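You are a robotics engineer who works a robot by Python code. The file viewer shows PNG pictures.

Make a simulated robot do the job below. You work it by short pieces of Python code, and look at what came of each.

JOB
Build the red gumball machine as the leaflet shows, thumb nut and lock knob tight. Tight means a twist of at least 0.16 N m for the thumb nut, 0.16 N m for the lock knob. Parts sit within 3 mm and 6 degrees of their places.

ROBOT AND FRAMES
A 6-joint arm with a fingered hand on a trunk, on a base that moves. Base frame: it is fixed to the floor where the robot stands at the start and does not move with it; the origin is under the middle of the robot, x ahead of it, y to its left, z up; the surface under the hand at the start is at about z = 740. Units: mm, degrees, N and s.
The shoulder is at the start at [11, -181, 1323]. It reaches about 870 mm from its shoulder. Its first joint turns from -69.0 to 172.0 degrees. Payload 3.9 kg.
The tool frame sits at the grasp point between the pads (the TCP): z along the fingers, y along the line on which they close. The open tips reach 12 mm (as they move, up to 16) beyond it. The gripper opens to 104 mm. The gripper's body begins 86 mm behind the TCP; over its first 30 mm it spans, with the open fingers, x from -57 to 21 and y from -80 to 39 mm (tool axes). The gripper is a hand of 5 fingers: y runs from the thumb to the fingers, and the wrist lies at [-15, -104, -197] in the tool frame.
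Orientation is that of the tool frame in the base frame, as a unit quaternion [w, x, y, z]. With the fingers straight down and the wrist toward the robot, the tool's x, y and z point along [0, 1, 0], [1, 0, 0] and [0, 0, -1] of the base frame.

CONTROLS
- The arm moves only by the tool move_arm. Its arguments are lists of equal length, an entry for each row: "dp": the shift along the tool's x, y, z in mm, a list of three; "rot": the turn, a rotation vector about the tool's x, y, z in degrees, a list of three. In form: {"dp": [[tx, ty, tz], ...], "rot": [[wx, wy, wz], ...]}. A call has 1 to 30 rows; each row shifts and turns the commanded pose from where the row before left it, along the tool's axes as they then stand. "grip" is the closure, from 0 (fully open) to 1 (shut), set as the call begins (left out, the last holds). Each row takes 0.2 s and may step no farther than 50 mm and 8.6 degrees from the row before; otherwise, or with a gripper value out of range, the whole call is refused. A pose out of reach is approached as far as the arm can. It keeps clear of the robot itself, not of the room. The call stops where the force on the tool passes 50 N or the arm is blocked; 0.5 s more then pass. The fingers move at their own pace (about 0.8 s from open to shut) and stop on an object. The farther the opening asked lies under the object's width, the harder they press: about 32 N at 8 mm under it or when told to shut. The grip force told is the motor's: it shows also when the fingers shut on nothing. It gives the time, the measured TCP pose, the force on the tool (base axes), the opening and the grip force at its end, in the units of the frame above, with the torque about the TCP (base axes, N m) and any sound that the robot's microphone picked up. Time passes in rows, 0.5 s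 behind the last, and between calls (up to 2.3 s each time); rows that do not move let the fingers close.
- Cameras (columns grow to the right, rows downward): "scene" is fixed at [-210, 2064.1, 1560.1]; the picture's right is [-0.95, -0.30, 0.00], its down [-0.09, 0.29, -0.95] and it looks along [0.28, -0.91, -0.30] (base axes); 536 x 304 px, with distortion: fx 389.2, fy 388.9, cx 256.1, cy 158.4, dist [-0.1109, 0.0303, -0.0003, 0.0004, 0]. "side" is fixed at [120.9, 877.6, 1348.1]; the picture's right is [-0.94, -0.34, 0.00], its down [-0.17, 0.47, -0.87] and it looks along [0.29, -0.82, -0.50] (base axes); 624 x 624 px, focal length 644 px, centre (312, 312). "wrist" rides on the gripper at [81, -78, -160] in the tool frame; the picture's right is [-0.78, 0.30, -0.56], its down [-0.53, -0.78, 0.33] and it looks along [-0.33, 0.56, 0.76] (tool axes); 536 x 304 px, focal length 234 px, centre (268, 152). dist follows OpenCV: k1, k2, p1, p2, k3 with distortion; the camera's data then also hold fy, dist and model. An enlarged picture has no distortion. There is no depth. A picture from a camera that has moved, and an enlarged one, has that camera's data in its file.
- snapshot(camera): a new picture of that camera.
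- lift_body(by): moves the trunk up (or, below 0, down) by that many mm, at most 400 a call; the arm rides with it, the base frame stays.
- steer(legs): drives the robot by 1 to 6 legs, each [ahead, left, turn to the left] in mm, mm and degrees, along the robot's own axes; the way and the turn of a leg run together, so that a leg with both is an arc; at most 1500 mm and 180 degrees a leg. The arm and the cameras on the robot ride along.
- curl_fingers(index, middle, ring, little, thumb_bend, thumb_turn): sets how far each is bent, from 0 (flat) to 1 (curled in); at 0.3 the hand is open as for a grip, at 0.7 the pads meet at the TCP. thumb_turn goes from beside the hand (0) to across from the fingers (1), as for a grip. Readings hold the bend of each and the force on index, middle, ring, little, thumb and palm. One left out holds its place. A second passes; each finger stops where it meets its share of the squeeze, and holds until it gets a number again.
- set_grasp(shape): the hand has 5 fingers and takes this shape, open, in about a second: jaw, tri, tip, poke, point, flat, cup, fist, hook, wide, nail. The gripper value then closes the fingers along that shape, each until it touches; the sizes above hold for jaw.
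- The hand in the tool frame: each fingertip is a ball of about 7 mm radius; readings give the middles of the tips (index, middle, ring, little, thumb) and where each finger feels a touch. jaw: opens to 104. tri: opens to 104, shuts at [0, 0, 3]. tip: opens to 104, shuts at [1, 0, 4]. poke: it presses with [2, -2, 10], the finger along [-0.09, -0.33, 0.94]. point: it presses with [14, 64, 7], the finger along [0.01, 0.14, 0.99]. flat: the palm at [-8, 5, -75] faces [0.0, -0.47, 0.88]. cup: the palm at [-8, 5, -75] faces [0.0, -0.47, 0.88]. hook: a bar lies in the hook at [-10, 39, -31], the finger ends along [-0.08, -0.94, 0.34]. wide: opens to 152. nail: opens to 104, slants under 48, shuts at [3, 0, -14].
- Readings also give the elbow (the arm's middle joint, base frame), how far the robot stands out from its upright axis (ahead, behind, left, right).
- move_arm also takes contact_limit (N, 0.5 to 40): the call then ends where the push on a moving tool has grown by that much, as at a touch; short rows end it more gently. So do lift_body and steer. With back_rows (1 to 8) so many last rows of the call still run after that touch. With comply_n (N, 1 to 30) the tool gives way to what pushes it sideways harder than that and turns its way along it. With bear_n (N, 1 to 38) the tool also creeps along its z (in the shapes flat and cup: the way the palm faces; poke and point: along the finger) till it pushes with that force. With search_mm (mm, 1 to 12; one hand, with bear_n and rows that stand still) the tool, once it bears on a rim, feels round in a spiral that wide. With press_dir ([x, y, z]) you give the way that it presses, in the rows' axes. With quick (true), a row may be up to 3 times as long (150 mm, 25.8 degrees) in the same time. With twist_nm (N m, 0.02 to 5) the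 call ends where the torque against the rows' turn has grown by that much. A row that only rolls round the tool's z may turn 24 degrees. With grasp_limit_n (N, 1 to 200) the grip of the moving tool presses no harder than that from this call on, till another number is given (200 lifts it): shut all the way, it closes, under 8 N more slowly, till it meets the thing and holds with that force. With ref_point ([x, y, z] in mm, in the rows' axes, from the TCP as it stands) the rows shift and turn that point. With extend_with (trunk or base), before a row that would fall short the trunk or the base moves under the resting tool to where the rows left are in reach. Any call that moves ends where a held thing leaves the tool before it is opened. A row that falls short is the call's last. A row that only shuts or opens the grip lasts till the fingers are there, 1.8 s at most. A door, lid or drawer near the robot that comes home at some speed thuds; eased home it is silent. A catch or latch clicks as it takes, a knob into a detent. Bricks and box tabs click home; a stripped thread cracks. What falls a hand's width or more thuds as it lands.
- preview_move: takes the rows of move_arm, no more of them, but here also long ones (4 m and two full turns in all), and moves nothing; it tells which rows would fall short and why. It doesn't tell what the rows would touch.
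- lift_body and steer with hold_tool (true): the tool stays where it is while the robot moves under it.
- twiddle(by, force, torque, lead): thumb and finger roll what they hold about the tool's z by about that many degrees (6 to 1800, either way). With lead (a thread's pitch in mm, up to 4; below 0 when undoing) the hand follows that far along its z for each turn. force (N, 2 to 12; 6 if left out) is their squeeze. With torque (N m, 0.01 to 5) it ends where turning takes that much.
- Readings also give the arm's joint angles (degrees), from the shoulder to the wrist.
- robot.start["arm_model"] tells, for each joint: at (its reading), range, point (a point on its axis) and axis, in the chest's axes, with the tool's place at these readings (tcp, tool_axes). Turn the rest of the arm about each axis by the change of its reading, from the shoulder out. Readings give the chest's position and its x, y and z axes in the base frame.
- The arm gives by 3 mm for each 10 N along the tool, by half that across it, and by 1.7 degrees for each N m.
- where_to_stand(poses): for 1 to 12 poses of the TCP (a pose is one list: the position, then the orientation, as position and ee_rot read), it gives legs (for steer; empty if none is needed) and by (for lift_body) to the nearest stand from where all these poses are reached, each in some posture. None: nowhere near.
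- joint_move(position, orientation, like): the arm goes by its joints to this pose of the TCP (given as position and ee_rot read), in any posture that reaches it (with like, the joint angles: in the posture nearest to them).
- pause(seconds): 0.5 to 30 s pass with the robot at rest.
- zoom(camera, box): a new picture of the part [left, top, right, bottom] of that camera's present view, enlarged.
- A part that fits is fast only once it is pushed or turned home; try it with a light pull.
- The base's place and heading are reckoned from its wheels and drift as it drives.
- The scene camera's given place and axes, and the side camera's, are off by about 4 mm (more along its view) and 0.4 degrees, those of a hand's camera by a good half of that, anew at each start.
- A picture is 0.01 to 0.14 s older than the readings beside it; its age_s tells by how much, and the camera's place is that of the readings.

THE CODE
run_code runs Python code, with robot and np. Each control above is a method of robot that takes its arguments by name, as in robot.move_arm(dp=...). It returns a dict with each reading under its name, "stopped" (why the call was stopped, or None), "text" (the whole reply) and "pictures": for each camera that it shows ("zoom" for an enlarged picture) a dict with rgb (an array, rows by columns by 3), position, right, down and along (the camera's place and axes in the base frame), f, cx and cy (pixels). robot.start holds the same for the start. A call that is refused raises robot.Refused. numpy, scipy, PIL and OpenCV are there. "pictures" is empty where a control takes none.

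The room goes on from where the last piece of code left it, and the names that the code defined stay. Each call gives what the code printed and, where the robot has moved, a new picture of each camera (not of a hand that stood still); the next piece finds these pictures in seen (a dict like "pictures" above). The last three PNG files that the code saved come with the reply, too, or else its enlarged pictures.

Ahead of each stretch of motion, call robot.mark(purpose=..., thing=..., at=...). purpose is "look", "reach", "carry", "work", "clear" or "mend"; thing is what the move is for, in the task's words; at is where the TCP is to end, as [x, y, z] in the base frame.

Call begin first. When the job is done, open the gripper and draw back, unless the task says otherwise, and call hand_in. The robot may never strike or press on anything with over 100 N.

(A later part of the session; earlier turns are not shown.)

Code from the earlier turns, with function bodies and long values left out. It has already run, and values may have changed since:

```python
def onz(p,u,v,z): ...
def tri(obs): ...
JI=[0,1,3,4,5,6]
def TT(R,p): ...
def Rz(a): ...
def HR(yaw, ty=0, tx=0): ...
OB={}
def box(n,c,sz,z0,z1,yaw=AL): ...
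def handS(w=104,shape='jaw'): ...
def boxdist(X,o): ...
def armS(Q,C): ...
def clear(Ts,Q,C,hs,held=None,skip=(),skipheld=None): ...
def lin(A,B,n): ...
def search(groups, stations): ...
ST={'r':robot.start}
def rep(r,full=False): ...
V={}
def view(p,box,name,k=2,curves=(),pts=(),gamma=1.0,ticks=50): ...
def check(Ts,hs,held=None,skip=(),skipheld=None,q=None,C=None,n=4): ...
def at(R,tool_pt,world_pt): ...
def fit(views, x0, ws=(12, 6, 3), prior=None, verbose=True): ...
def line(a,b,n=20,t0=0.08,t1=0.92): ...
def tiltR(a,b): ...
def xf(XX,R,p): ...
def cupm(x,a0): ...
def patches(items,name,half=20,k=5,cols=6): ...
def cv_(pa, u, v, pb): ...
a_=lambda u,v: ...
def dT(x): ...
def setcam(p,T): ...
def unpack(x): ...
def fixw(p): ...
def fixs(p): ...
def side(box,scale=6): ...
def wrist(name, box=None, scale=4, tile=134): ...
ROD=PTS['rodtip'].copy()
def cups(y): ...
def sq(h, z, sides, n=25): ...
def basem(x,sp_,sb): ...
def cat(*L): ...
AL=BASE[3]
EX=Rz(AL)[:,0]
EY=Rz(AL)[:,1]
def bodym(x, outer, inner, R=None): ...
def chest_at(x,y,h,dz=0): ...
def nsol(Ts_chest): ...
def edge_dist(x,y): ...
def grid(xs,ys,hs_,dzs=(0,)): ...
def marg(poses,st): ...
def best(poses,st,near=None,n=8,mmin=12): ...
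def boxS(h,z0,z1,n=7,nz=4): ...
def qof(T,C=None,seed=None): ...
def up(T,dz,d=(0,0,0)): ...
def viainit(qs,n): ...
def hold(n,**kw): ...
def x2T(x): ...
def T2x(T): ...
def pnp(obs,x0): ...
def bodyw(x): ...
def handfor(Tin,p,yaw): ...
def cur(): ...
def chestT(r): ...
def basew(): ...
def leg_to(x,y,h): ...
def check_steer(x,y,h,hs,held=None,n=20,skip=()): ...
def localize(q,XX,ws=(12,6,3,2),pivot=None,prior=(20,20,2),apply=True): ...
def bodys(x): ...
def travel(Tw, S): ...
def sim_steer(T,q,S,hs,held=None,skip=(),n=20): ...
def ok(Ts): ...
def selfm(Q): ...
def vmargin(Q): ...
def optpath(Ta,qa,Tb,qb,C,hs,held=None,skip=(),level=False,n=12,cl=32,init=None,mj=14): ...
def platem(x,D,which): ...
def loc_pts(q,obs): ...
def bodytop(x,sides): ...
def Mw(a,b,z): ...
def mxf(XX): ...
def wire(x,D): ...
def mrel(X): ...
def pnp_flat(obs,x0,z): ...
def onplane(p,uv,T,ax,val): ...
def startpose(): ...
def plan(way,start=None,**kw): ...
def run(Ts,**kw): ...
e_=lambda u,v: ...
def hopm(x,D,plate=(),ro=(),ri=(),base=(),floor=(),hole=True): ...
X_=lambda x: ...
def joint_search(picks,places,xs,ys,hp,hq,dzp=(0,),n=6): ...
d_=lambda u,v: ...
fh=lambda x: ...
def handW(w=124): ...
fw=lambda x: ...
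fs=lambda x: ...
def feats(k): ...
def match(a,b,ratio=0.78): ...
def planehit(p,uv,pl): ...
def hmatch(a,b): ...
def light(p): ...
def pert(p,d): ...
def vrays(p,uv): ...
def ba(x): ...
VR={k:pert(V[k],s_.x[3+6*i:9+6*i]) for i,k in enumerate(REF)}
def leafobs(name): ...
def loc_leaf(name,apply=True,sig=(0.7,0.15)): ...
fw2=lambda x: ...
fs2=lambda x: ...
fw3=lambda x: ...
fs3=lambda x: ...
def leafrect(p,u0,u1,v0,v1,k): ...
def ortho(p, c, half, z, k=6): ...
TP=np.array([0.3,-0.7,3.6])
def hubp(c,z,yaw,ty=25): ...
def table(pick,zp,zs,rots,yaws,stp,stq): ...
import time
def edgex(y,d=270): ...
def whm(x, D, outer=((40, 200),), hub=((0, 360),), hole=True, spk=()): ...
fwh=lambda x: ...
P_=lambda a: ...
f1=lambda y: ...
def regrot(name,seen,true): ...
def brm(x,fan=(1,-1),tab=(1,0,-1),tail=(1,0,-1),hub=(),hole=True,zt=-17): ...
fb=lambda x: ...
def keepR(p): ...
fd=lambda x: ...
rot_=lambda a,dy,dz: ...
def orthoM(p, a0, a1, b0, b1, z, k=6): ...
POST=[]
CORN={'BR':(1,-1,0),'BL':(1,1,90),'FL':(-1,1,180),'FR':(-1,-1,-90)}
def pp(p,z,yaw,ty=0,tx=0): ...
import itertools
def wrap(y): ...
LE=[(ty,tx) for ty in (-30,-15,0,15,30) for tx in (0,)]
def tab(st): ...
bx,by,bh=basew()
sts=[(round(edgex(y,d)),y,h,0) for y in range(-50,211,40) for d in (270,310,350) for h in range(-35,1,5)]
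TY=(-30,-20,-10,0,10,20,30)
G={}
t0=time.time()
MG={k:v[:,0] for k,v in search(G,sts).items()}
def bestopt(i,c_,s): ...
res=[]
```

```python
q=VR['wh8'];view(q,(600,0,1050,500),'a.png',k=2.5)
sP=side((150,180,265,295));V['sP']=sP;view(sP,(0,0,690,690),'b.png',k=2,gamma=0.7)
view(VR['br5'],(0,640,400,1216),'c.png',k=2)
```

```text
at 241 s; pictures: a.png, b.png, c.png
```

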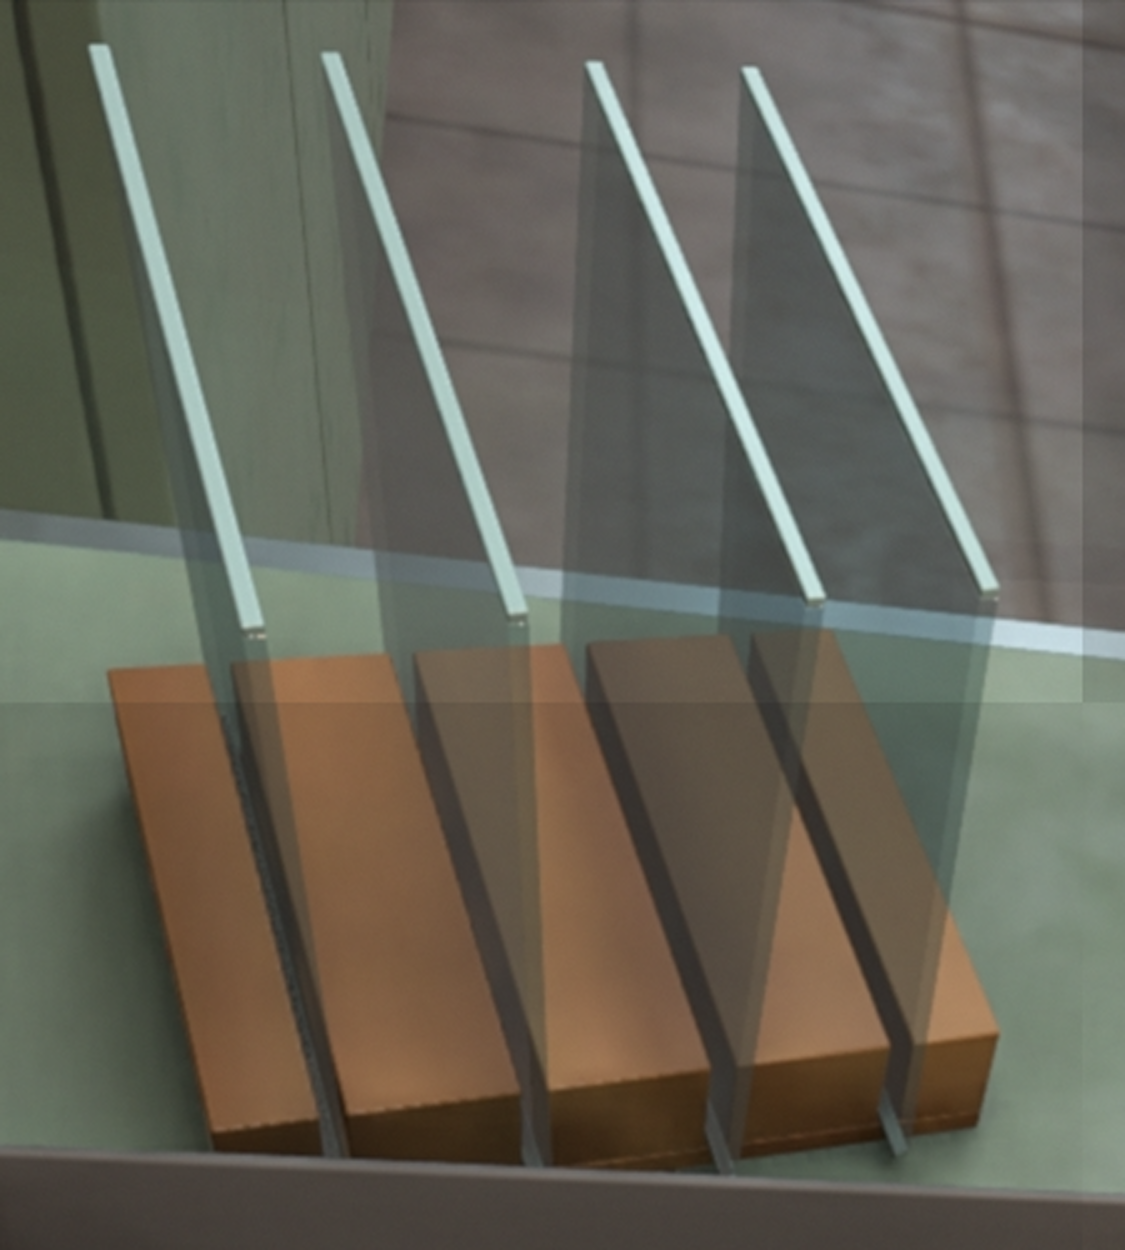

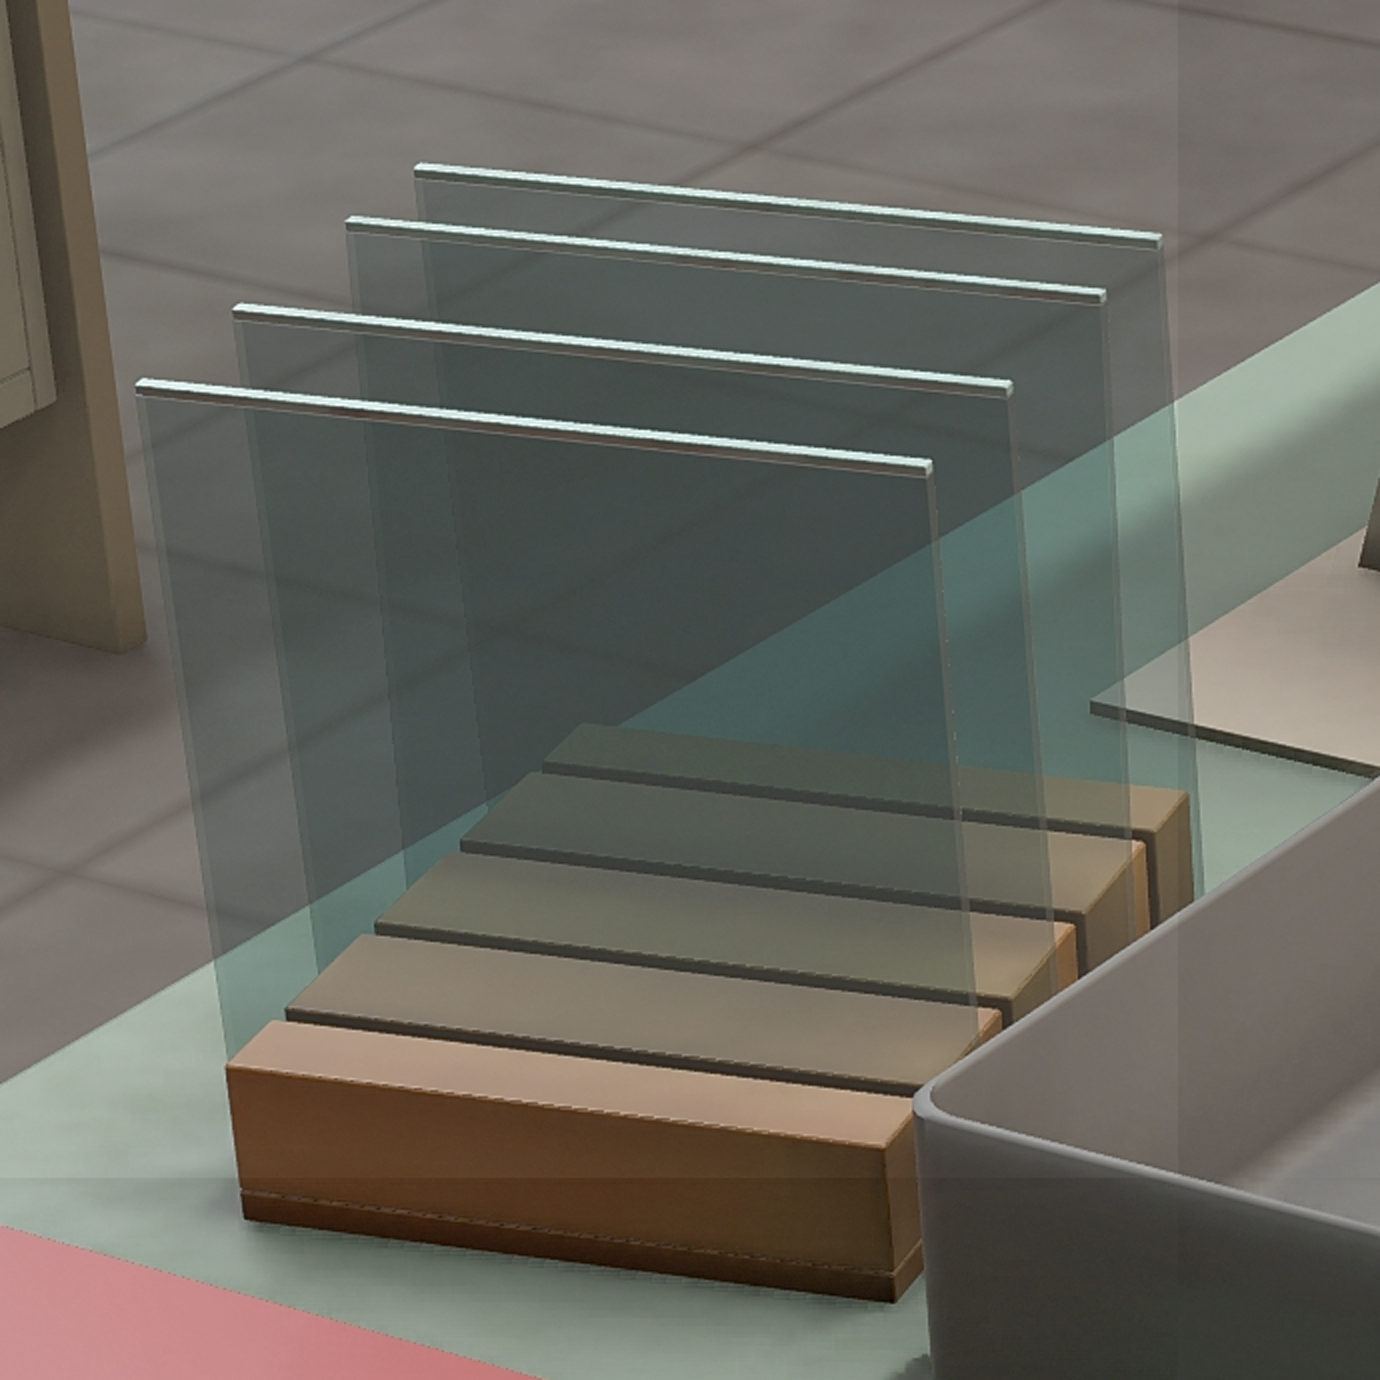

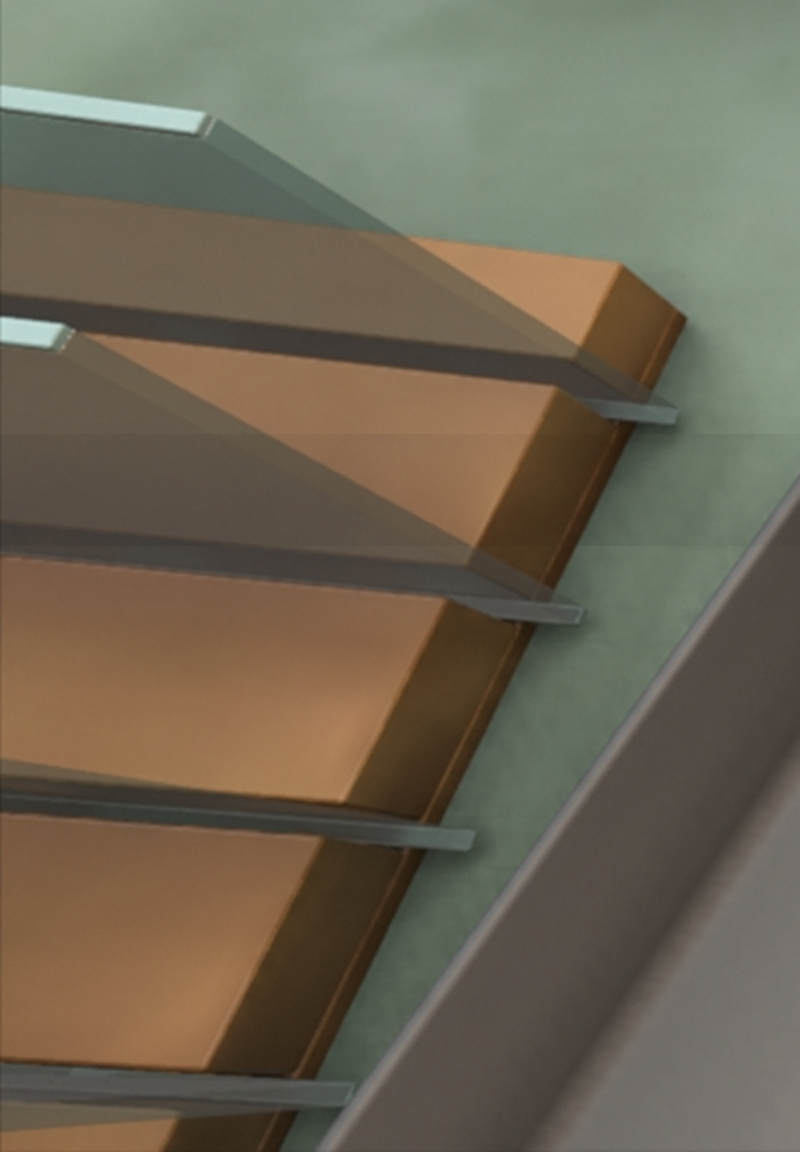

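```python
q=VR['wh8']
wN=[(253,626),(517,613),(815,598),(989,588)];wF=[(98,45),(330,53),(594,63),(749,68)]
sN=[(929,462),(1009,383),(1102,291),(1158,236)];sF=[(140,381),(237,306),(350,218),(418,165)]
PANE=[]
for i in range(4):
    N,e1=tri([(q,600+wN[i][0]/2.5,wN[i][1]/2.5),(sP,sN[i][0]/2,sN[i][1]/2)]);F,e2=tri([(q,600+wF[i][0]/2.5,wF[i][1]/2.5),(sP,sF[i][0]/2,sF[i][1]/2)])
    d=F-N;PANE.append(((N+F)/2,np.degrees(np.arctan2(d[1],d[0]))));print(N,F,np.linalg.norm(d).round(1),round(PANE[-1][1],2),np.abs(np.r_[e1,e2]).max().round(1))
print('bottom near ends',[onz(VR['br5'],u/2,640+v/2,747) for u,v in [(677,416),(581,615),(473,840),(353,1094)]])
SIDES={'L':(0,1,(82,-98)),'R':(0,-1,(82,-98)),'F':(-1,0,(-8,-188)),'B':(1,0,(-8,-188))}
TY=(-60,-45,-30,-15,0,15,30,45,60)
def tabP(st):
    G={}
    for yw in (95,-85):
        for i in (0,3): G['p',i,yw]=[[pp(PANE[i][0],874,yw,t),pp(PANE[i][0],915,yw,t)] for t in TY]
    for s_,(a,b_,yws) in SIDES.items():
        for yw in yws: G['q',s_,yw]=[[pp(Mw(a*77.5,b_*77.5,0),z,yw,t) for z in (1008,1080,1160)] for t in TY]
    M=search(G,[st]);print(st)
    for k in M: print('%14s'%str(k[1:]),' '.join('%3d'%max(-9,m) for m in M[k][0]))
tabP((0,80,-12,0));tabP((0,80,0,0))
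```

```text
[ 658.7 -158.7  887.2] [ 795.4 -145.9  887.6] 137.2 5.37 0.8
[ 661.8 -194.2  887.2] [ 798.5 -181.6  887.6] 137.3 5.26 0.8
[ 665.7 -237.8  887.3] [ 802.3 -225.3  887.6] 137.2 5.23 0.9
[ 668.3 -265.3  887.4] [ 804.6 -252.7  887.7] 137.0 5.28 0.6
bottom near ends [array([ 671.1, -270.6,  747. ]), array([ 667.9, -234.8,  747. ]), array([ 664.5, -198.7,  747. ]), array([ 660.9, -162.8,  747. ])]
(0, 80, -12, 0)
       (0, 95)  -9  -9  -9  -9  -9  -9  -9  -9  -9
       (3, 95)  -9  -9  -9  -9  -9  -9  -9  -9  -9
      (0, -85)  -9  -9  -9  -9  -9  -9  -9  -9  -9
      (3, -85)  -9  -9  -9  -9  -9  -9  -9  -9  -9
     ('L', 82)  -9  -9   2  14  -7  -9  -9  -9  -9
    ('L', -98)  -9  -9  -9  -9  -9  -6   0  -6  -4
     ('R', 82)  -9  -9   6   2  -9  -9  -9  -9  -9
    ('R', -98)  -9  -7  -9  -9  -9  -4  12  -9  -9
     ('F', -8)   5   1  -9  -9  -9  -9  -9  -9  -9
   ('F', -188)  -9  -9  -9  -9  -9  -9  -9  -9  -9
     ('B', -8)  23  23  13  10  15  25  31  29  30
   ('B', -188)  -9  -9  -9  -9  -9  -9  -9  -9  -9
(0, 80, 0, 0)
       (0, 95)  -9  -9  -9  -9  -9  -9  -9  -9  -9
       (3, 95)  -9  -9  -9  -9  -9  -9  -9  -9  -9
      (0, -85)  -9  -9  -9  -9  -9  -9  -9  -9  -9
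      (3, -85)  -9  -9  -9  -9  -9  -9  -9  -9  -9
     ('L', 82)  -9  -9  -9  -9  -5  -2  -9  -9  -9
    ('L', -98)  -9  -9  -9  -9  -9  -9  -8  -1  -1
     ('R', 82)  -9  -9  -9  -9   5  -9  -9  -9  -9
    ('R', -98)  -9  -9  -9  -9  -9  -9  -9  -9  -9
     ('F', -8)  -9  -9  -9  -9  -9  -9  -9  -9  -9
   ('F', -188)  -9  -9  -9  -9  -9  -9  -9  -9  -9
     ('B', -8)  24  14  17  -9  -9  -9  -9  -9  -9
   ('B', -188)  -9  -9  -9  -9  -9  -9  -9  -9  -9
at 241 s; pictures: none, as the robot has not moved
```

```python
for i in range(4): box('post%d'%i,(POST[i]+(-EX+EY)*3.6)[:2],(22.5,22.5),750,891.3,AL)
box('brushp',Mw(0,0,0)[:2],(128,30),914,921,AL);box('brushh',Mw(0,0,0)[:2],(25,25),914,936,AL)
CP={c_:Mw(a*77.5,b_*77.5,0) for c_,(a,b_,rt) in CORN.items()}
CB={}
for c_,(a,b_,rt) in CORN.items():
    box('tmp',Mw(a*74,b_*74,0)[:2],(22.5,22.5),880,1020,AL);CB[c_]=OB.pop('tmp')
hs=handS(40,'tip')
hsw=np.vstack([hs,[[-15,-150,-175,42]]]) if False else hs
def dists(T,Q,C,obs,hs):
    X=np.einsum('nij,kj->nki',T[:,:3,:3],hs[:,:3])+T[:,None,:3,3];Xa,ra=armS(Q,C)
    X=np.concatenate([X,Xa],1);rr=np.r_[hs[:,3],ra+6]
    return np.stack([(boxdist(X,o)-rr).min(1) for o in obs],1)
TY=(-40,-30,-20,-10,0,10,20,30,40);YW_=(82,-8,-98)
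keys=[('p',i,yw,ty) for i in range(4) for yw in YW_ for ty in TY]+[('q',c_,yw,ty) for c_ in CORN for yw in YW_ for ty in TY]
def poses_of(k):
    if k[0]=='p': return [pp(POST[k[1]],z,k[2],k[3]) for z in (882,915)]
    return [pp(CP[k[1]],z,k[2],k[3]) for z in (1011,1036)]
TA=np.array([poses_of(k) for k in keys]).reshape(-1,4,4)
stat=['rod','deck','dring','dring2','leaflet','brushh'];CN=list(CORN)
obs=[OB[k] for k in stat]+[CB[c_] for c_ in CN]+[OB['post%d'%i] for i in range(4)]
def evalst(st):
    C=chest_at(*st);Q,m=nsol(np.linalg.inv(C)[None]@TA);D=dists(TA,Q,C,obs,hs)
    m=m.reshape(-1,2).min(1);D=D.reshape(-1,2,len(obs)).min(1);return dict(zip(keys,zip(m,D)))
def solve(E):
    from functools import lru_cache
    @lru_cache(None)
    def step(i,c_,placed,left):
        best=(-999,)
        for yw in YW_:
            y2=wrap(yw+CORN[c_][2])
            if y2==-188: continue
            for ty in TY:
                (m1,D1),(m2,D2)=E['p',i,yw,ty],E['q',c_,y2,ty]
                idx=list(range(6))+[6+CN.index(p) for p in placed]
                d=min(D1[idx].min(),D2[idx].min());dn=min([D1[10+j] for j in left if j!=i]+[99])
                sc=min(m1,m2,d*0.8,dn*3+8)
                if sc>best[0]: best=(sc,i,c_,yw,ty,round(min(m1,m2)),round(d),round(dn))
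        return best
    @lru_cache(None)
    def rec(placed,left):
        if not left: return ((),())
        o=[]
        for i in left:
            for c_ in CN:
                if c_ in placed: continue
                s=step(i,c_,placed,left);sc,pl=rec(tuple(sorted(placed+(c_,))),tuple(j for j in left if j!=i))
                o.append((tuple(sorted(sc+(min(s[0],25),))),(s[1:],)+pl))
        return max(o,key=lambda x:x[0])
    return rec((),(0,1,2,3))
sts=[(round(edgex(y,d)),y,h,0) for y in range(-90,191,40) for d in (270,320) for h in range(-25,6,5)]
t0=time.time();res=[(solve(evalst(st)),st) for st in sts];print(time.time()-t0)
for (sc,pl),st in sorted(res,key=lambda o:o[0][0],reverse=True)[:8]: print(np.round(sc),st,pl)
```

```text
44.62819838523865
[11. 15. 17. 18.] (-6, 30, -10, 0) ((3, 'FR', 82, -40, 11, 20, 7), (2, 'FL', -98, 0, 22, 21, 8), (1, 'BR', -8, -30, 25, 18, 24), (0, 'BL', -98, 0, 18, 25, 99))
[10. 11. 17. 19.] (-63, -10, 0, 0) ((3, 'FR', 82, -40, 10, 20, 7), (2, 'FL', -98, 0, 17, 21, 8), (1, 'BR', -8, -30, 30, 14, 24), (0, 'BL', -98, 0, 19, 25, 99))
[10. 10. 15. 17.] (-68, -50, 0, 0) ((3, 'FR', 82, -40, 10, 20, 7), (2, 'FL', -98, 0, 18, 21, 8), (0, 'BR', -8, -20, 22, 19, 30), (1, 'BL', -8, -40, 22, 12, 99))
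[10. 10. 11. 15.] (-74, -90, 0, 0) ((3, 'FR', -8, 30, 10, 18, 38), (2, 'FL', -98, 0, 15, 21, 8), (0, 'BR', -8, -20, 11, 19, 30), (1, 'BL', -8, -40, 12, 12, 99))
[ 9. 13. 14. 15.] (-68, -50, -5, 0) ((3, 'FR', 82, -40, 14, 20, 7), (2, 'FL', -98, 0, 9, 21, 8), (0, 'BR', -8, -10, 20, 19, 24), (1, 'BL', -8, -30, 18, 16, 99))
[ 9. 15. 15. 15.] (-12, -10, -10, 0) ((3, 'FR', 82, -40, 9, 20, 7), (2, 'FL', -98, 0, 15, 21, 8), (0, 'BR', -8, -10, 20, 19, 24), (1, 'BL', -8, -30, 16, 18, 99))
[ 8. 10. 13. 15.] (-74, -90, 5, 0) ((3, 'FR', 82, -40, 8, 20, 7), (2, 'FL', -98, 10, 19, 16, 8), (0, 'BR', -8, -20, 22, 19, 30), (1, 'BL', -8, -40, 21, 12, 99))
[ 8. 14. 14. 15.] (-63, -10, -5, 0) ((0, 'FL', -98, 0, 8, 25, 0), (1, 'BL', -8, -30, 24, 18, 30), (3, 'FR', 82, -40, 14, 20, 7), (2, 'BR', -8, 30, 25, 18, 99))
at 241 s; pictures: none, as the robot has not moved
```

```python
def evalorder(E,order):
    placed=();left=[0,1,2,3];out=[]
    for i,c_,yws in order:
        best=(-999,)
        for yw in yws:
            y2=wrap(yw+CORN[c_][2])
            for ty in TY:
                (m1,D1),(m2,D2)=E['p',i,yw,ty],E['q',c_,y2,ty]
                idx=list(range(6))+[6+CN.index(p) for p in placed]
                d=min(D1[idx].min(),D2[idx].min());dn=min([D1[10+j] for j in left if j!=i]+[99])
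                sc=min(m1,m2,d*0.8,dn*2+10)
                if sc>best[0]: best=(round(sc),i,c_,yw,ty,round(m1),round(m2),round(d),round(dn))
        out.append(best);placed+=(c_,);left.remove(i)
    return sorted(min(o[0],25) for o in out),out
orders=[[(p[0],'FL',(-98,)),(p[1],'FR',(82,-8)),(p[2],c3,(-8,-98) ),(p[3],c4,(-8,-98))] for p in itertools.permutations(range(4)) for c3,c4 in (('BR','BL'),('BL','BR'))]
sts=[(round(edgex(y,d)),y,h,0) for y in range(-30,151,30) for d in (270,295,320) for h in (-16,-12,-8,-4,0)]
res=[]
for st in sts:
    E=evalst(st);res.append((max((evalorder(E,o) for o in orders),key=lambda x:x[0]),st))
for (sc,pl),st in sorted(res,key=lambda o:o[0][0],reverse=True)[:8]: print(sc,st,[p[1:] for p in pl])
```

```text
[10, 13, 14, 15] (-65, -30, -4, 0) [(2, 'FL', -98, 0, 11, 16, 21, 0), (3, 'FR', 82, -40, 29, 13, 20, 56), (0, 'BR', -8, -20, 20, 29, 19, 30), (1, 'BL', -8, -30, 23, 28, 17, 99)]
[10, 12, 15, 17] (-36, 0, -8, 0) [(2, 'FL', -98, 0, 16, 16, 21, 0), (3, 'FR', 82, -40, 21, 12, 20, 56), (1, 'BR', -8, -30, 23, 33, 18, 24), (0, 'BL', -98, 0, 17, 20, 25, 99)]
[10, 12, 15, 16] (-6, 30, -12, 0) [(2, 'FL', -98, 0, 19, 15, 21, 0), (3, 'FR', -8, 20, 19, 12, 18, 85), (1, 'BR', -8, -30, 23, 34, 18, 24), (0, 'BL', -98, 0, 16, 20, 25, 99)]
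[10, 12, 15, 15] (-40, -30, -8, 0) [(2, 'FL', -98, 0, 18, 11, 21, 0), (3, 'FR', 82, -40, 34, 12, 20, 56), (0, 'BR', -8, -10, 19, 28, 19, 24), (1, 'BL', -8, -30, 16, 24, 18, 99)]
[10, 11, 15, 15] (-11, 0, -12, 0) [(2, 'FL', -98, 0, 21, 11, 21, 0), (3, 'FR', 82, -40, 27, 11, 20, 56), (0, 'BR', -8, -10, 19, 29, 19, 24), (1, 'BL', -8, -30, 15, 23, 18, 99)]
[10, 11, 14, 15] (-61, 0, -4, 0) [(0, 'FL', -98, 0, 11, 21, 25, 0), (3, 'FR', 82, -40, 11, 13, 20, 7), (1, 'BL', -8, -30, 27, 31, 18, 30), (2, 'BR', -8, 30, 24, 30, 18, 99)]
[10, 10, 12, 19] (-61, 0, 0, 0) [(2, 'FL', -98, 10, 31, 18, 16, 0), (3, 'FR', 82, -40, 22, 10, 20, 56), (1, 'BR', -8, -30, 31, 33, 15, 24), (0, 'BL', -98, 0, 19, 23, 25, 99)]
[10, 10, 10, 18] (-65, -30, 0, 0) [(2, 'FL', -98, 10, 29, 14, 16, 0), (3, 'FR', 82, -40, 35, 10, 20, 56), (1, 'BR', -8, -40, 24, 34, 12, 18), (0, 'BL', -98, 0, 18, 21, 25, 99)]
at 241 s; pictures: none, as the robot has not moved
```

```python
S=(-6,30,-12,0);E=evalst(S)
for k in [('p',3,-8,t) for t in (10,20,30)]+[('q','FR',-98,t) for t in (10,20,30)]: print(k,round(E[k][0]),E[k][1][:6].round())
Tpre3=pp(POST[3]+[0,8,0],1015,-8,24);A=travel(Tpre3,S);C=chestT(ST['r']);qb=qof(A);print(A[:3,3],qb[JI].round())
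hs=handS(45,'tip')
Tc=cur();R1=Tc.copy();R1[:3,3]+=-Tc[:3,0]*0+np.array([-2,36,34]);print(Tc[:3,0],Tc[:3,2])
qa=qof(R1,seed=np.array(ST['r']['joint angles']))
way=optpath(R1,qa,A,qb,C,hs,None,n=14,cl=36)
Ts=plan([R1]+way,vmax=36,wmax=8,blend=0.4)
print(np.array([T[:3,3] for T in Ts]).round()[::2])
Q=check(Ts,hs,n=8)
print([clear([T],Q[i:i+1],C,hs,skip=('dring','dring2','whub','brushh','brushp') if i<2 else ())[0][:2] for i,T in enumerate(Ts)])
lg=sim_steer(A,Q[-1],S,hs)
```

```text
('p', 3, -8, 10) 34 [  9.  18.  56.  76.  91. 113.]
('p', 3, -8, 20) 19 [ 33.  18.  58.  77.  91. 117.]
('p', 3, -8, 30) -99 [ 55.  18.  58.  77.  91. 117.]
('q', 'FR', -98, 10) 1 [ 79. 125.  93.  97. 366. 101.]
('q', 'FR', -98, 20) 12 [ 81. 125.  93.  97. 366. 101.]
('q', 'FR', -98, 30) 10 [ 81. 125.  93.  97. 367. 101.]
[ 479.9 -278.9 1018.2] [ 34.  37.  71.  61. -76.  -6.]
[ 0.2 -0.9  0.3] [ 0.1 -0.3 -0.9]
[[ 334. -395.  936.]
 [ 342. -358.  968.]
 [ 395. -342.  967.]
 [ 431. -332.  969.]
 [ 453. -325.  972.]
 [ 467. -320.  978.]
 [ 476. -315.  984.]
 [ 481. -310.  990.]
 [ 485. -304.  996.]
 [ 486. -297. 1003.]
 [ 485. -290. 1010.]
 [ 481. -281. 1017.]]
rows 23 ikerr 0.0 margin 3 maxstep 10 min|q6| 68 qend [ 34.  37.  71.  61. -76.  -6.] [(5.5, 'h:brushp', 0), (6.6, 'h:brushh', 0), (7.7, 'h:rod', 0), (11.5, 'h:dring', 0), (11.5, 'h:dring2', 0), (17.7, 'h:whub', 0), (46.0, 'h:deck', 0), (57.0, 'h:peg3', 0)]
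[(7.7, 'h:rod'), (19.7, 'h:rod'), (23.0, 'h:rod'), (23.2, 'h:rod'), (37.4, 'h:brushh'), (44.0, 'h:dring'), (46.9, 'h:dring'), (54.3, 'h:dring'), (63.2, 'h:dring'), (65.3, 'h:dring'), (66.6, 'h:dring'), (66.9, 'h:rod'), (67.5, 'h:rod'), (70.1, 'h:rod'), (74.0, 'h:rod'), (78.5, 'h:rod'), (80.0, 'h:rod'), (78.7, 'h:rod'), (75.8, 'h:rod'), (74.1, 'h:rod'), (70.9, 'h:rod'), (69.0, 'h:rod'), (68.0, 'h:rod'), (67.6, 'h:rod')]
steer [  23.  -222.3    1.2] clear (49.1, 'h:rod', 0.26) edge 270
at 241 s; pictures: none, as the robot has not moved
```

```python
R1=TT(Rz(14)@Tc[:3,:3],Tc[:3,3]+[0,40,32]);qa=qof(R1,seed=np.array(ST['r']['joint angles']))
way=optpath(R1,qa,A,qb,C,hs,None,n=14,cl=36)
Ts=plan([R1]+way,vmax=36,wmax=8,blend=0.4)
Q=check(Ts,hs,n=4)
cl=[clear([T],Q[i:i+1],C,hs,skip=('dring','dring2','whub','brushh','brushp') if i<1 else ())[0][:2] for i,T in enumerate(Ts)];print(cl[:6],vmargin(Q).round())
if ok(Ts) and min(c_[0] for c_ in cl)>6:
    robot.mark(purpose='clear',thing='green brush',at=[float(v) for v in A[:3,3]])
    r=hold(1,grip=0.56)
    r=run(Ts)
    s=side((385,150,465,220));view(s,(0,0,480,420),'b.png',k=2,gamma=0.7)
```

```text
rows 22 ikerr 0.0 margin 6 maxstep 15 min|q6| 68 qend [ 34.  37.  71.  61. -76.  -6.] [(5.5, 'h:brushp', 0), (6.6, 'h:brushh', 0), (7.7, 'h:rod', 0), (11.5, 'h:dring', 0)]
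[(7.7, 'h:rod'), (9.3, 'h:brushh'), (20.6, 'h:rod'), (23.1, 'h:rod'), (32.2, 'h:rod'), (40.7, 'h:dring')] [14. 10.  6.  8. 12. 16. 20. 23. 27. 30. 33. 36. 39. 41. 44. 46. 47. 47. 47. 46. 44. 41. 39.]
t242.3 stop: None pos [333.6, -395.2, 936.0] F [0.1, -0.3, -0.1] M [-0.03, 0.0, -0.02] w 47.2 ff 0.0 q [42.5, 21.2, 0.0, 38.2, -21.9, -101.3, 144.6] base [23.2, 253.2, -13.5]
t247.1 stop: None pos [481.2, -280.7, 1018.6] F [-0.4, 0.4, 0.2] M [0.04, -0.01, 0.02] w 47.2 ff 0.2 q [34.1, 37.1, 0.0, 70.8, 61.2, -76.1, -6.6] base [23.2, 253.2, -13.5]
  err [ 1.  -0.7 -0.3] [0.05, -0.2, 0.04]
at 247 s; pictures: scene, wrist, side, b.png
```

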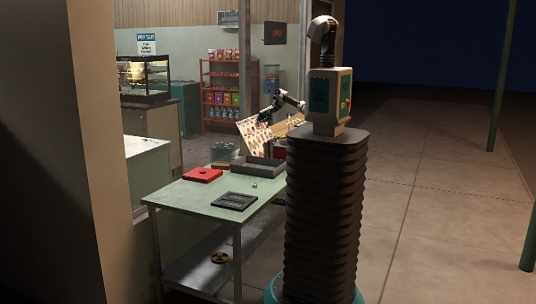

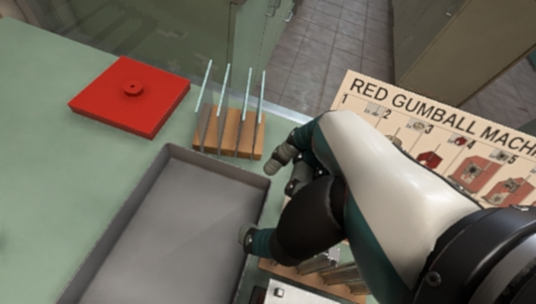

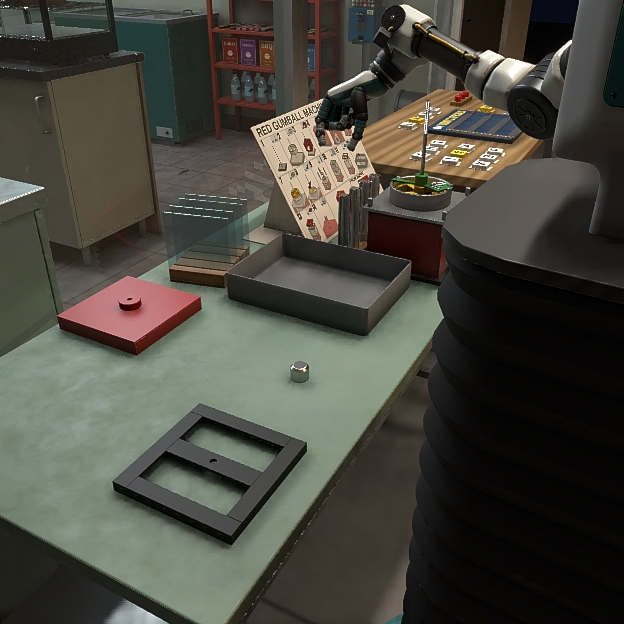

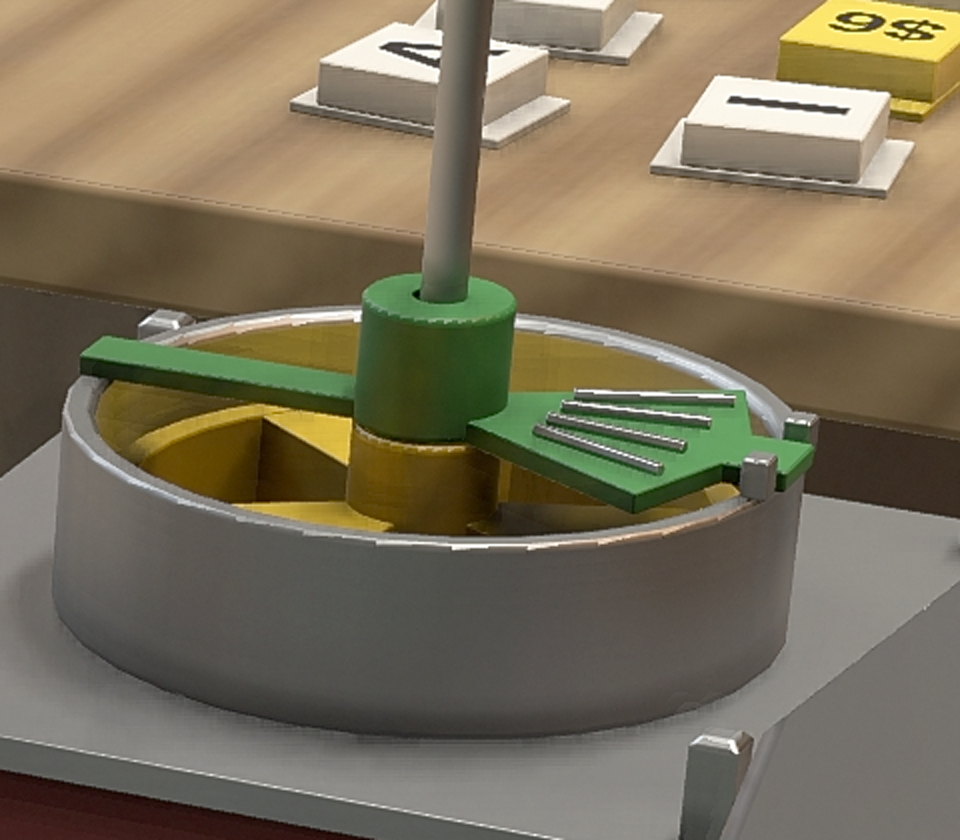

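```python
lg=check_steer(-8,30,-12,hs)
robot.mark(purpose='reach',thing='post',at=[float(v) for v in pp(POST[3],882,-8,20)[:3,3]])
r=rep(robot.steer(legs=[[float(v) for v in lg]]));print(cur()[:3,3],basew())
q=wrist('p3a');loc_leaf('p3a');q=V['p3a'];print(cur()[:3,3],basew())
view(q,(0,0,2144,1216),'a.png',k=0.6,pts=POST+[ROD])
```

```text
steer [  21.  -222.8    1.2] clear (48.8, 'h:rod', np.float64(0.26)) edge 272
t249.5 stop: None pos [467.4, -492.1, 1016.6] F [0.5, 0.5, -0.4] M [0.02, 0.01, -0.04] w 47.2 ff 0.1 q [34.0, 37.2, 0.0, 70.9, 61.2, -76.0, -6.4] base [-3.9, 28.1, -11.9]
[ 467.3 -490.9 1016.6] [ -5.8  26.7 -11.6]
leaf n 1640 x [-0.09, 1.07, 0.47, 0.01, -0.1, 0.07] med 0.27
[ 467.2 -489.8 1016.6] [ -6.   27.8 -11.6]
at 250 s; pictures: scene, wrist, side, a.png
```

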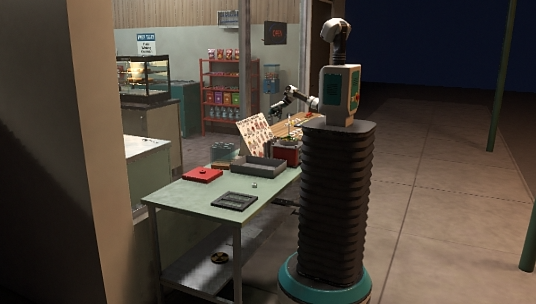

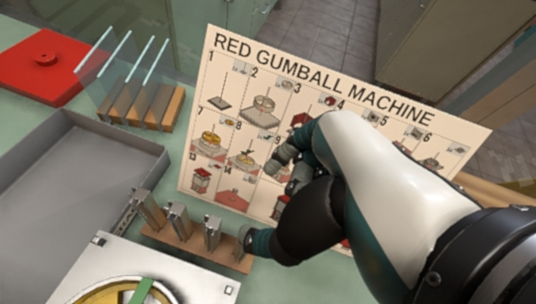

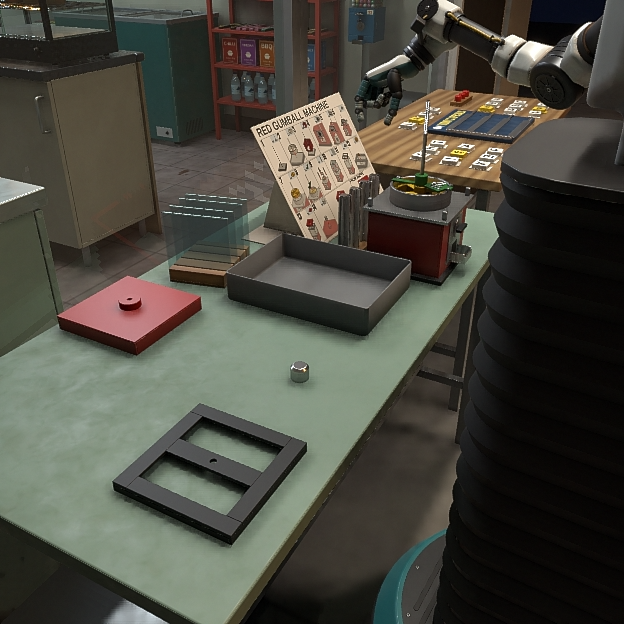

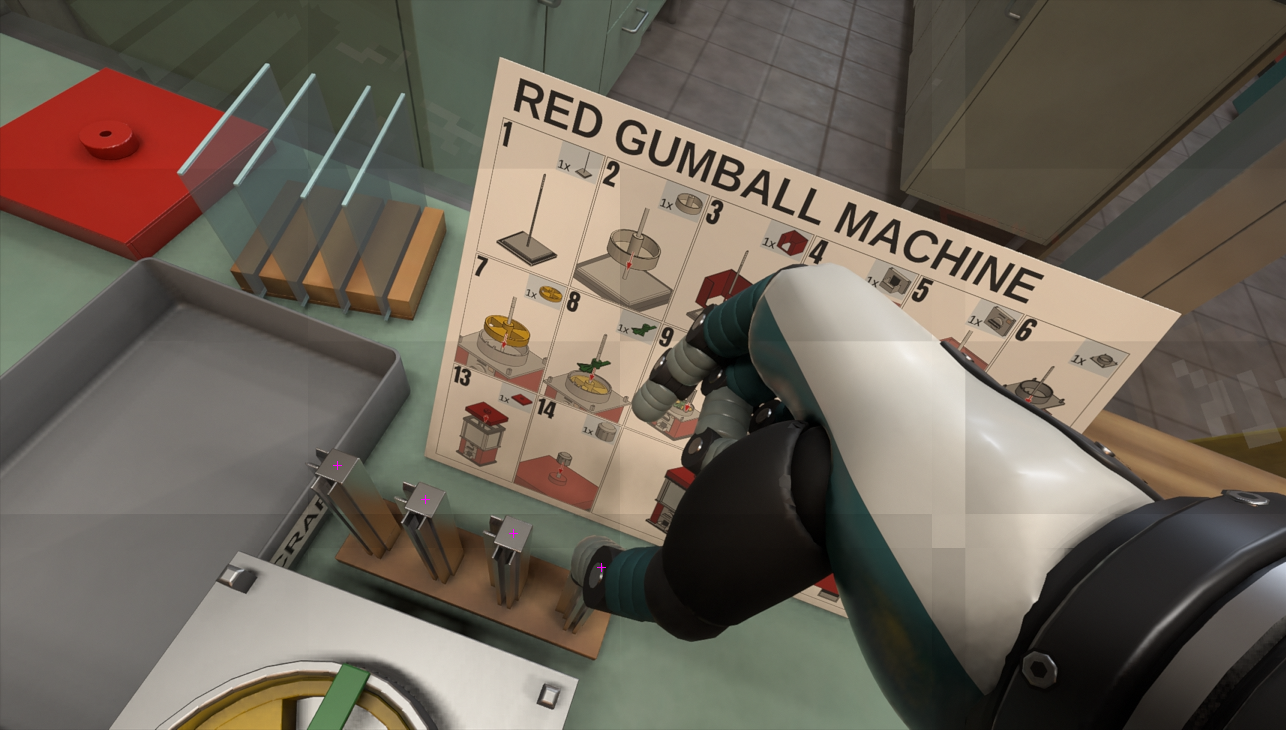

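```python
def postm(x,top=True,vert=(),L=139.5):
    # frame: top centre of the core; fins toward -x and +y. vert: list of (x,y,z0,z1) upright edges
    E_=[sq(7.45,0,[(s_,(-6,6)) for s_ in (top if isinstance(top,str) else 'FBLR')],n=8)] if top else []
    E_+=[line([a,b_,z0],[a,b_,z1],16,0,1) for a,b_,z0,z1 in vert]
    return xf(cat(*E_),tiltR(x[4],x[5])@Rz(x[3]),x[:3])
PY=AL-0.35
def pgrasp(P,yaw,ty,dz=17,py=PY):
    y=Rz(yaw)@np.array([1.,0,0]);off=Rz(py)@np.array([-3.55,3.55,0]);c_=P+y*(off@y)
    return at(HR(yaw,ty),[0.3,-2.0,3.4],c_-[0,0,dz])
Tg=pgrasp(POST[3],PY,20)
Ts=plan([up(Tg,70),up(Tg,27)],vmax=30,blend=0.4)
check(Ts+[Tg],handS(40,'tip'),skip=('post3',),n=6)
if ok(Ts):
    r=run(Ts,grip=0.62)
    q=wrist('p3b');loc_leaf('p3b',apply=False)
    xp=fit([(q,lambda x:postm(x))],[*POST[3],PY,0,0],ws=(10,6,3),prior=[3,3,0.3,2,0.1,0.1])
    view(q,(850,600,1250,1000),'a.png',k=2.5,pts=postm(xp)[0],gamma=0.8)
    T=cur();tp=[(T@np.r_[t,1])[:3] for t in np.array(r['fingertips'])[[0,4]]];print([mrel(t) for t in tp],mrel(xp[:3]),r['fingertips'])
```

```text
rows 6 ikerr 0.0 margin 39 maxstep 9 min|q6| 61 qend [ 37.  30.  44.  58. -61. -28.] [(14.7, 'h:deck', 6), (21.7, 'h:peg1', 6), (25.5, 'h:wallR', 6), (25.8, 'h:wallB', 6), (36.8, 'h:post2', 6), (39.1, 'a:rod', 6)]
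t251.0 stop: None pos [460.0, -500.2, 905.5] F [0.7, -0.3, -0.7] M [-0.03, -0.03, 0.01] w 39.5 ff 0.0 q [33.7, 31.5, 0.0, 54.3, 57.4, -64.1, -21.5] base [-3.9, 28.1, -11.9]
  err [-1.1  0.5  0.5] [-0.14, -0.18, 0.27]
leaf n 2235 x [0.95, -0.3, -0.09, -0.04, 0.03, 0.09] med 0.35
fit [463.62, -497.43, 891.37, -8.28, -0.0, 0.0] sd [0.11, 0.08, 0.24, 0.63, 0.07, 0.07] n 38 med 0.32 inl 0.89
[array([165.4, -82. , 900.5]), array([110.2, -82.7, 901.9])] [140.2 -82.9 891.4] [[0.2, 27.2, 4.9], [-9.4, -4.5, -47.0], [-24.9, -7.1, -55.3], [-35.6, -8.5, -61.2], [0.1, -28.0, 3.1]]
at 251 s; pictures: scene, wrist, side, a.png
```

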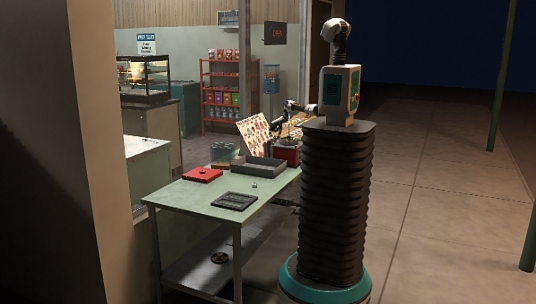

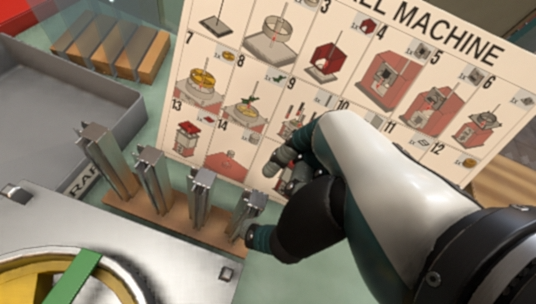

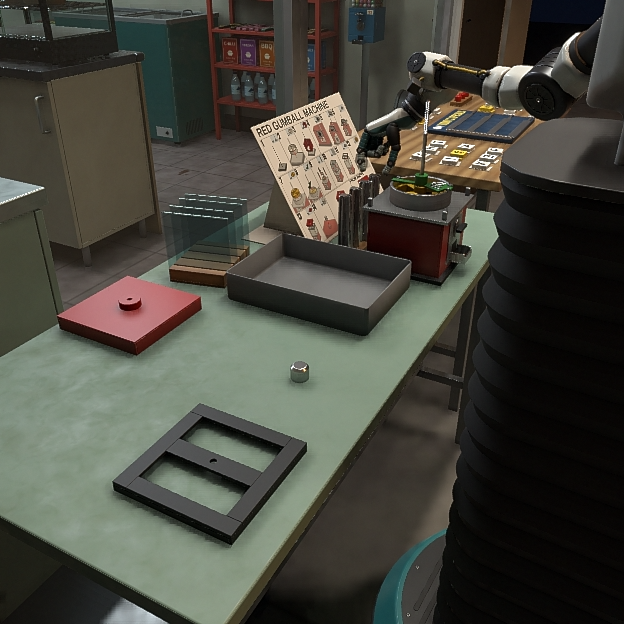

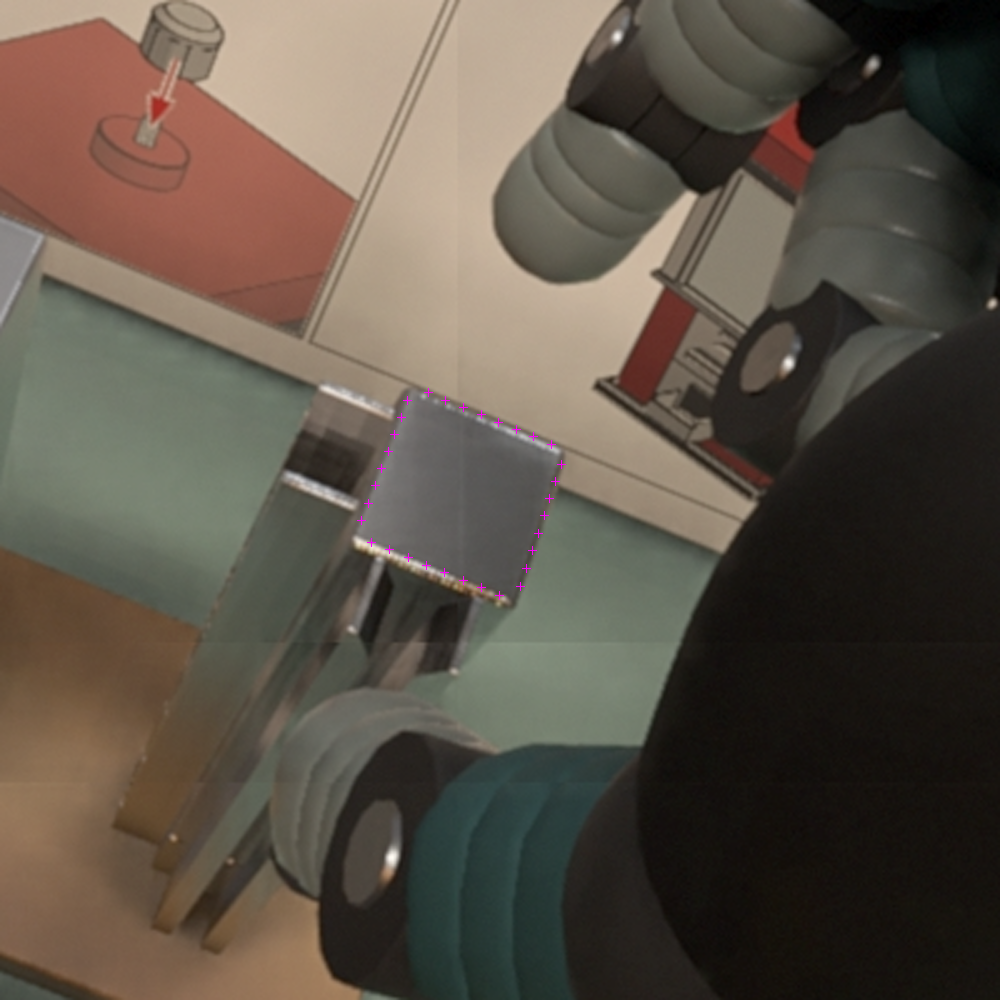

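```python
Tg=pgrasp(xp[:3],PY,20)
Ts=[startpose()]+lin(cur(),Tg,3)
r=run(Ts)
T=cur();tp=[(T@np.r_[t,1])[:3] for t in np.array(r['fingertips'])[[0,4]]];print([mrel(t) for t in tp],r['finger forces'])
if abs(np.mean([mrel(t)[1] for t in tp])-mrel(xp[:3])[1])<1.8:
    r=hold(3,grip=1,grasp_limit_n=14)
    print(r['finger forces'],r['fingertips'],r['touch'])
q=wrist('p3c',box=[170,130,370,304]);view(q,(0,0,800,696),'a.png',k=1.5,gamma=0.8)
s=side((330,130,410,260));view(s,(0,0,480,780),'b.png',k=1.4,gamma=0.7)
```

```text
t252.8 stop: None pos [460.0, -501.3, 877.2] F [0.2, -0.2, 0.0] M [0.0, 0.02, -0.03] w 39.5 ff 0.0 q [35.9, 30.0, 0.0, 46.5, 57.9, -60.7, -26.5] base [-3.9, 28.1, -11.9]
  err [-0.7 -0.5 -0.9] [0.0, -0.12, -0.24]
[array([165.3, -83.3, 872.1]), array([110.1, -83.5, 873.6])] [0.0, 0.0, 0.1, 0.1, 0.0, 0.1]
t255.0 stop: None pos [460.2, -501.5, 877.0] F [-1.0, -0.6, -0.1] M [0.03, 0.02, -0.02] w 18.1 ff 14.0 q [36.0, 30.0, 0.0, 46.3, 57.9, -60.6, -26.7] base [-3.9, 28.1, -11.9]
[12.8, 0.1, 0.0, 0.0, 13.8, 0.0] [[0.0, 13.9, 3.5], [-8.3, -2.9, -54.7], [-24.8, -7.1, -62.6], [-35.0, -7.9, -68.0], [0.1, -18.4, 3.3]] [[0.5, 9.9, 4.1], None, None, None, [-0.2, -12.8, 3.2]]
at 255 s; pictures: scene, wrist, side, a.png, b.png
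```

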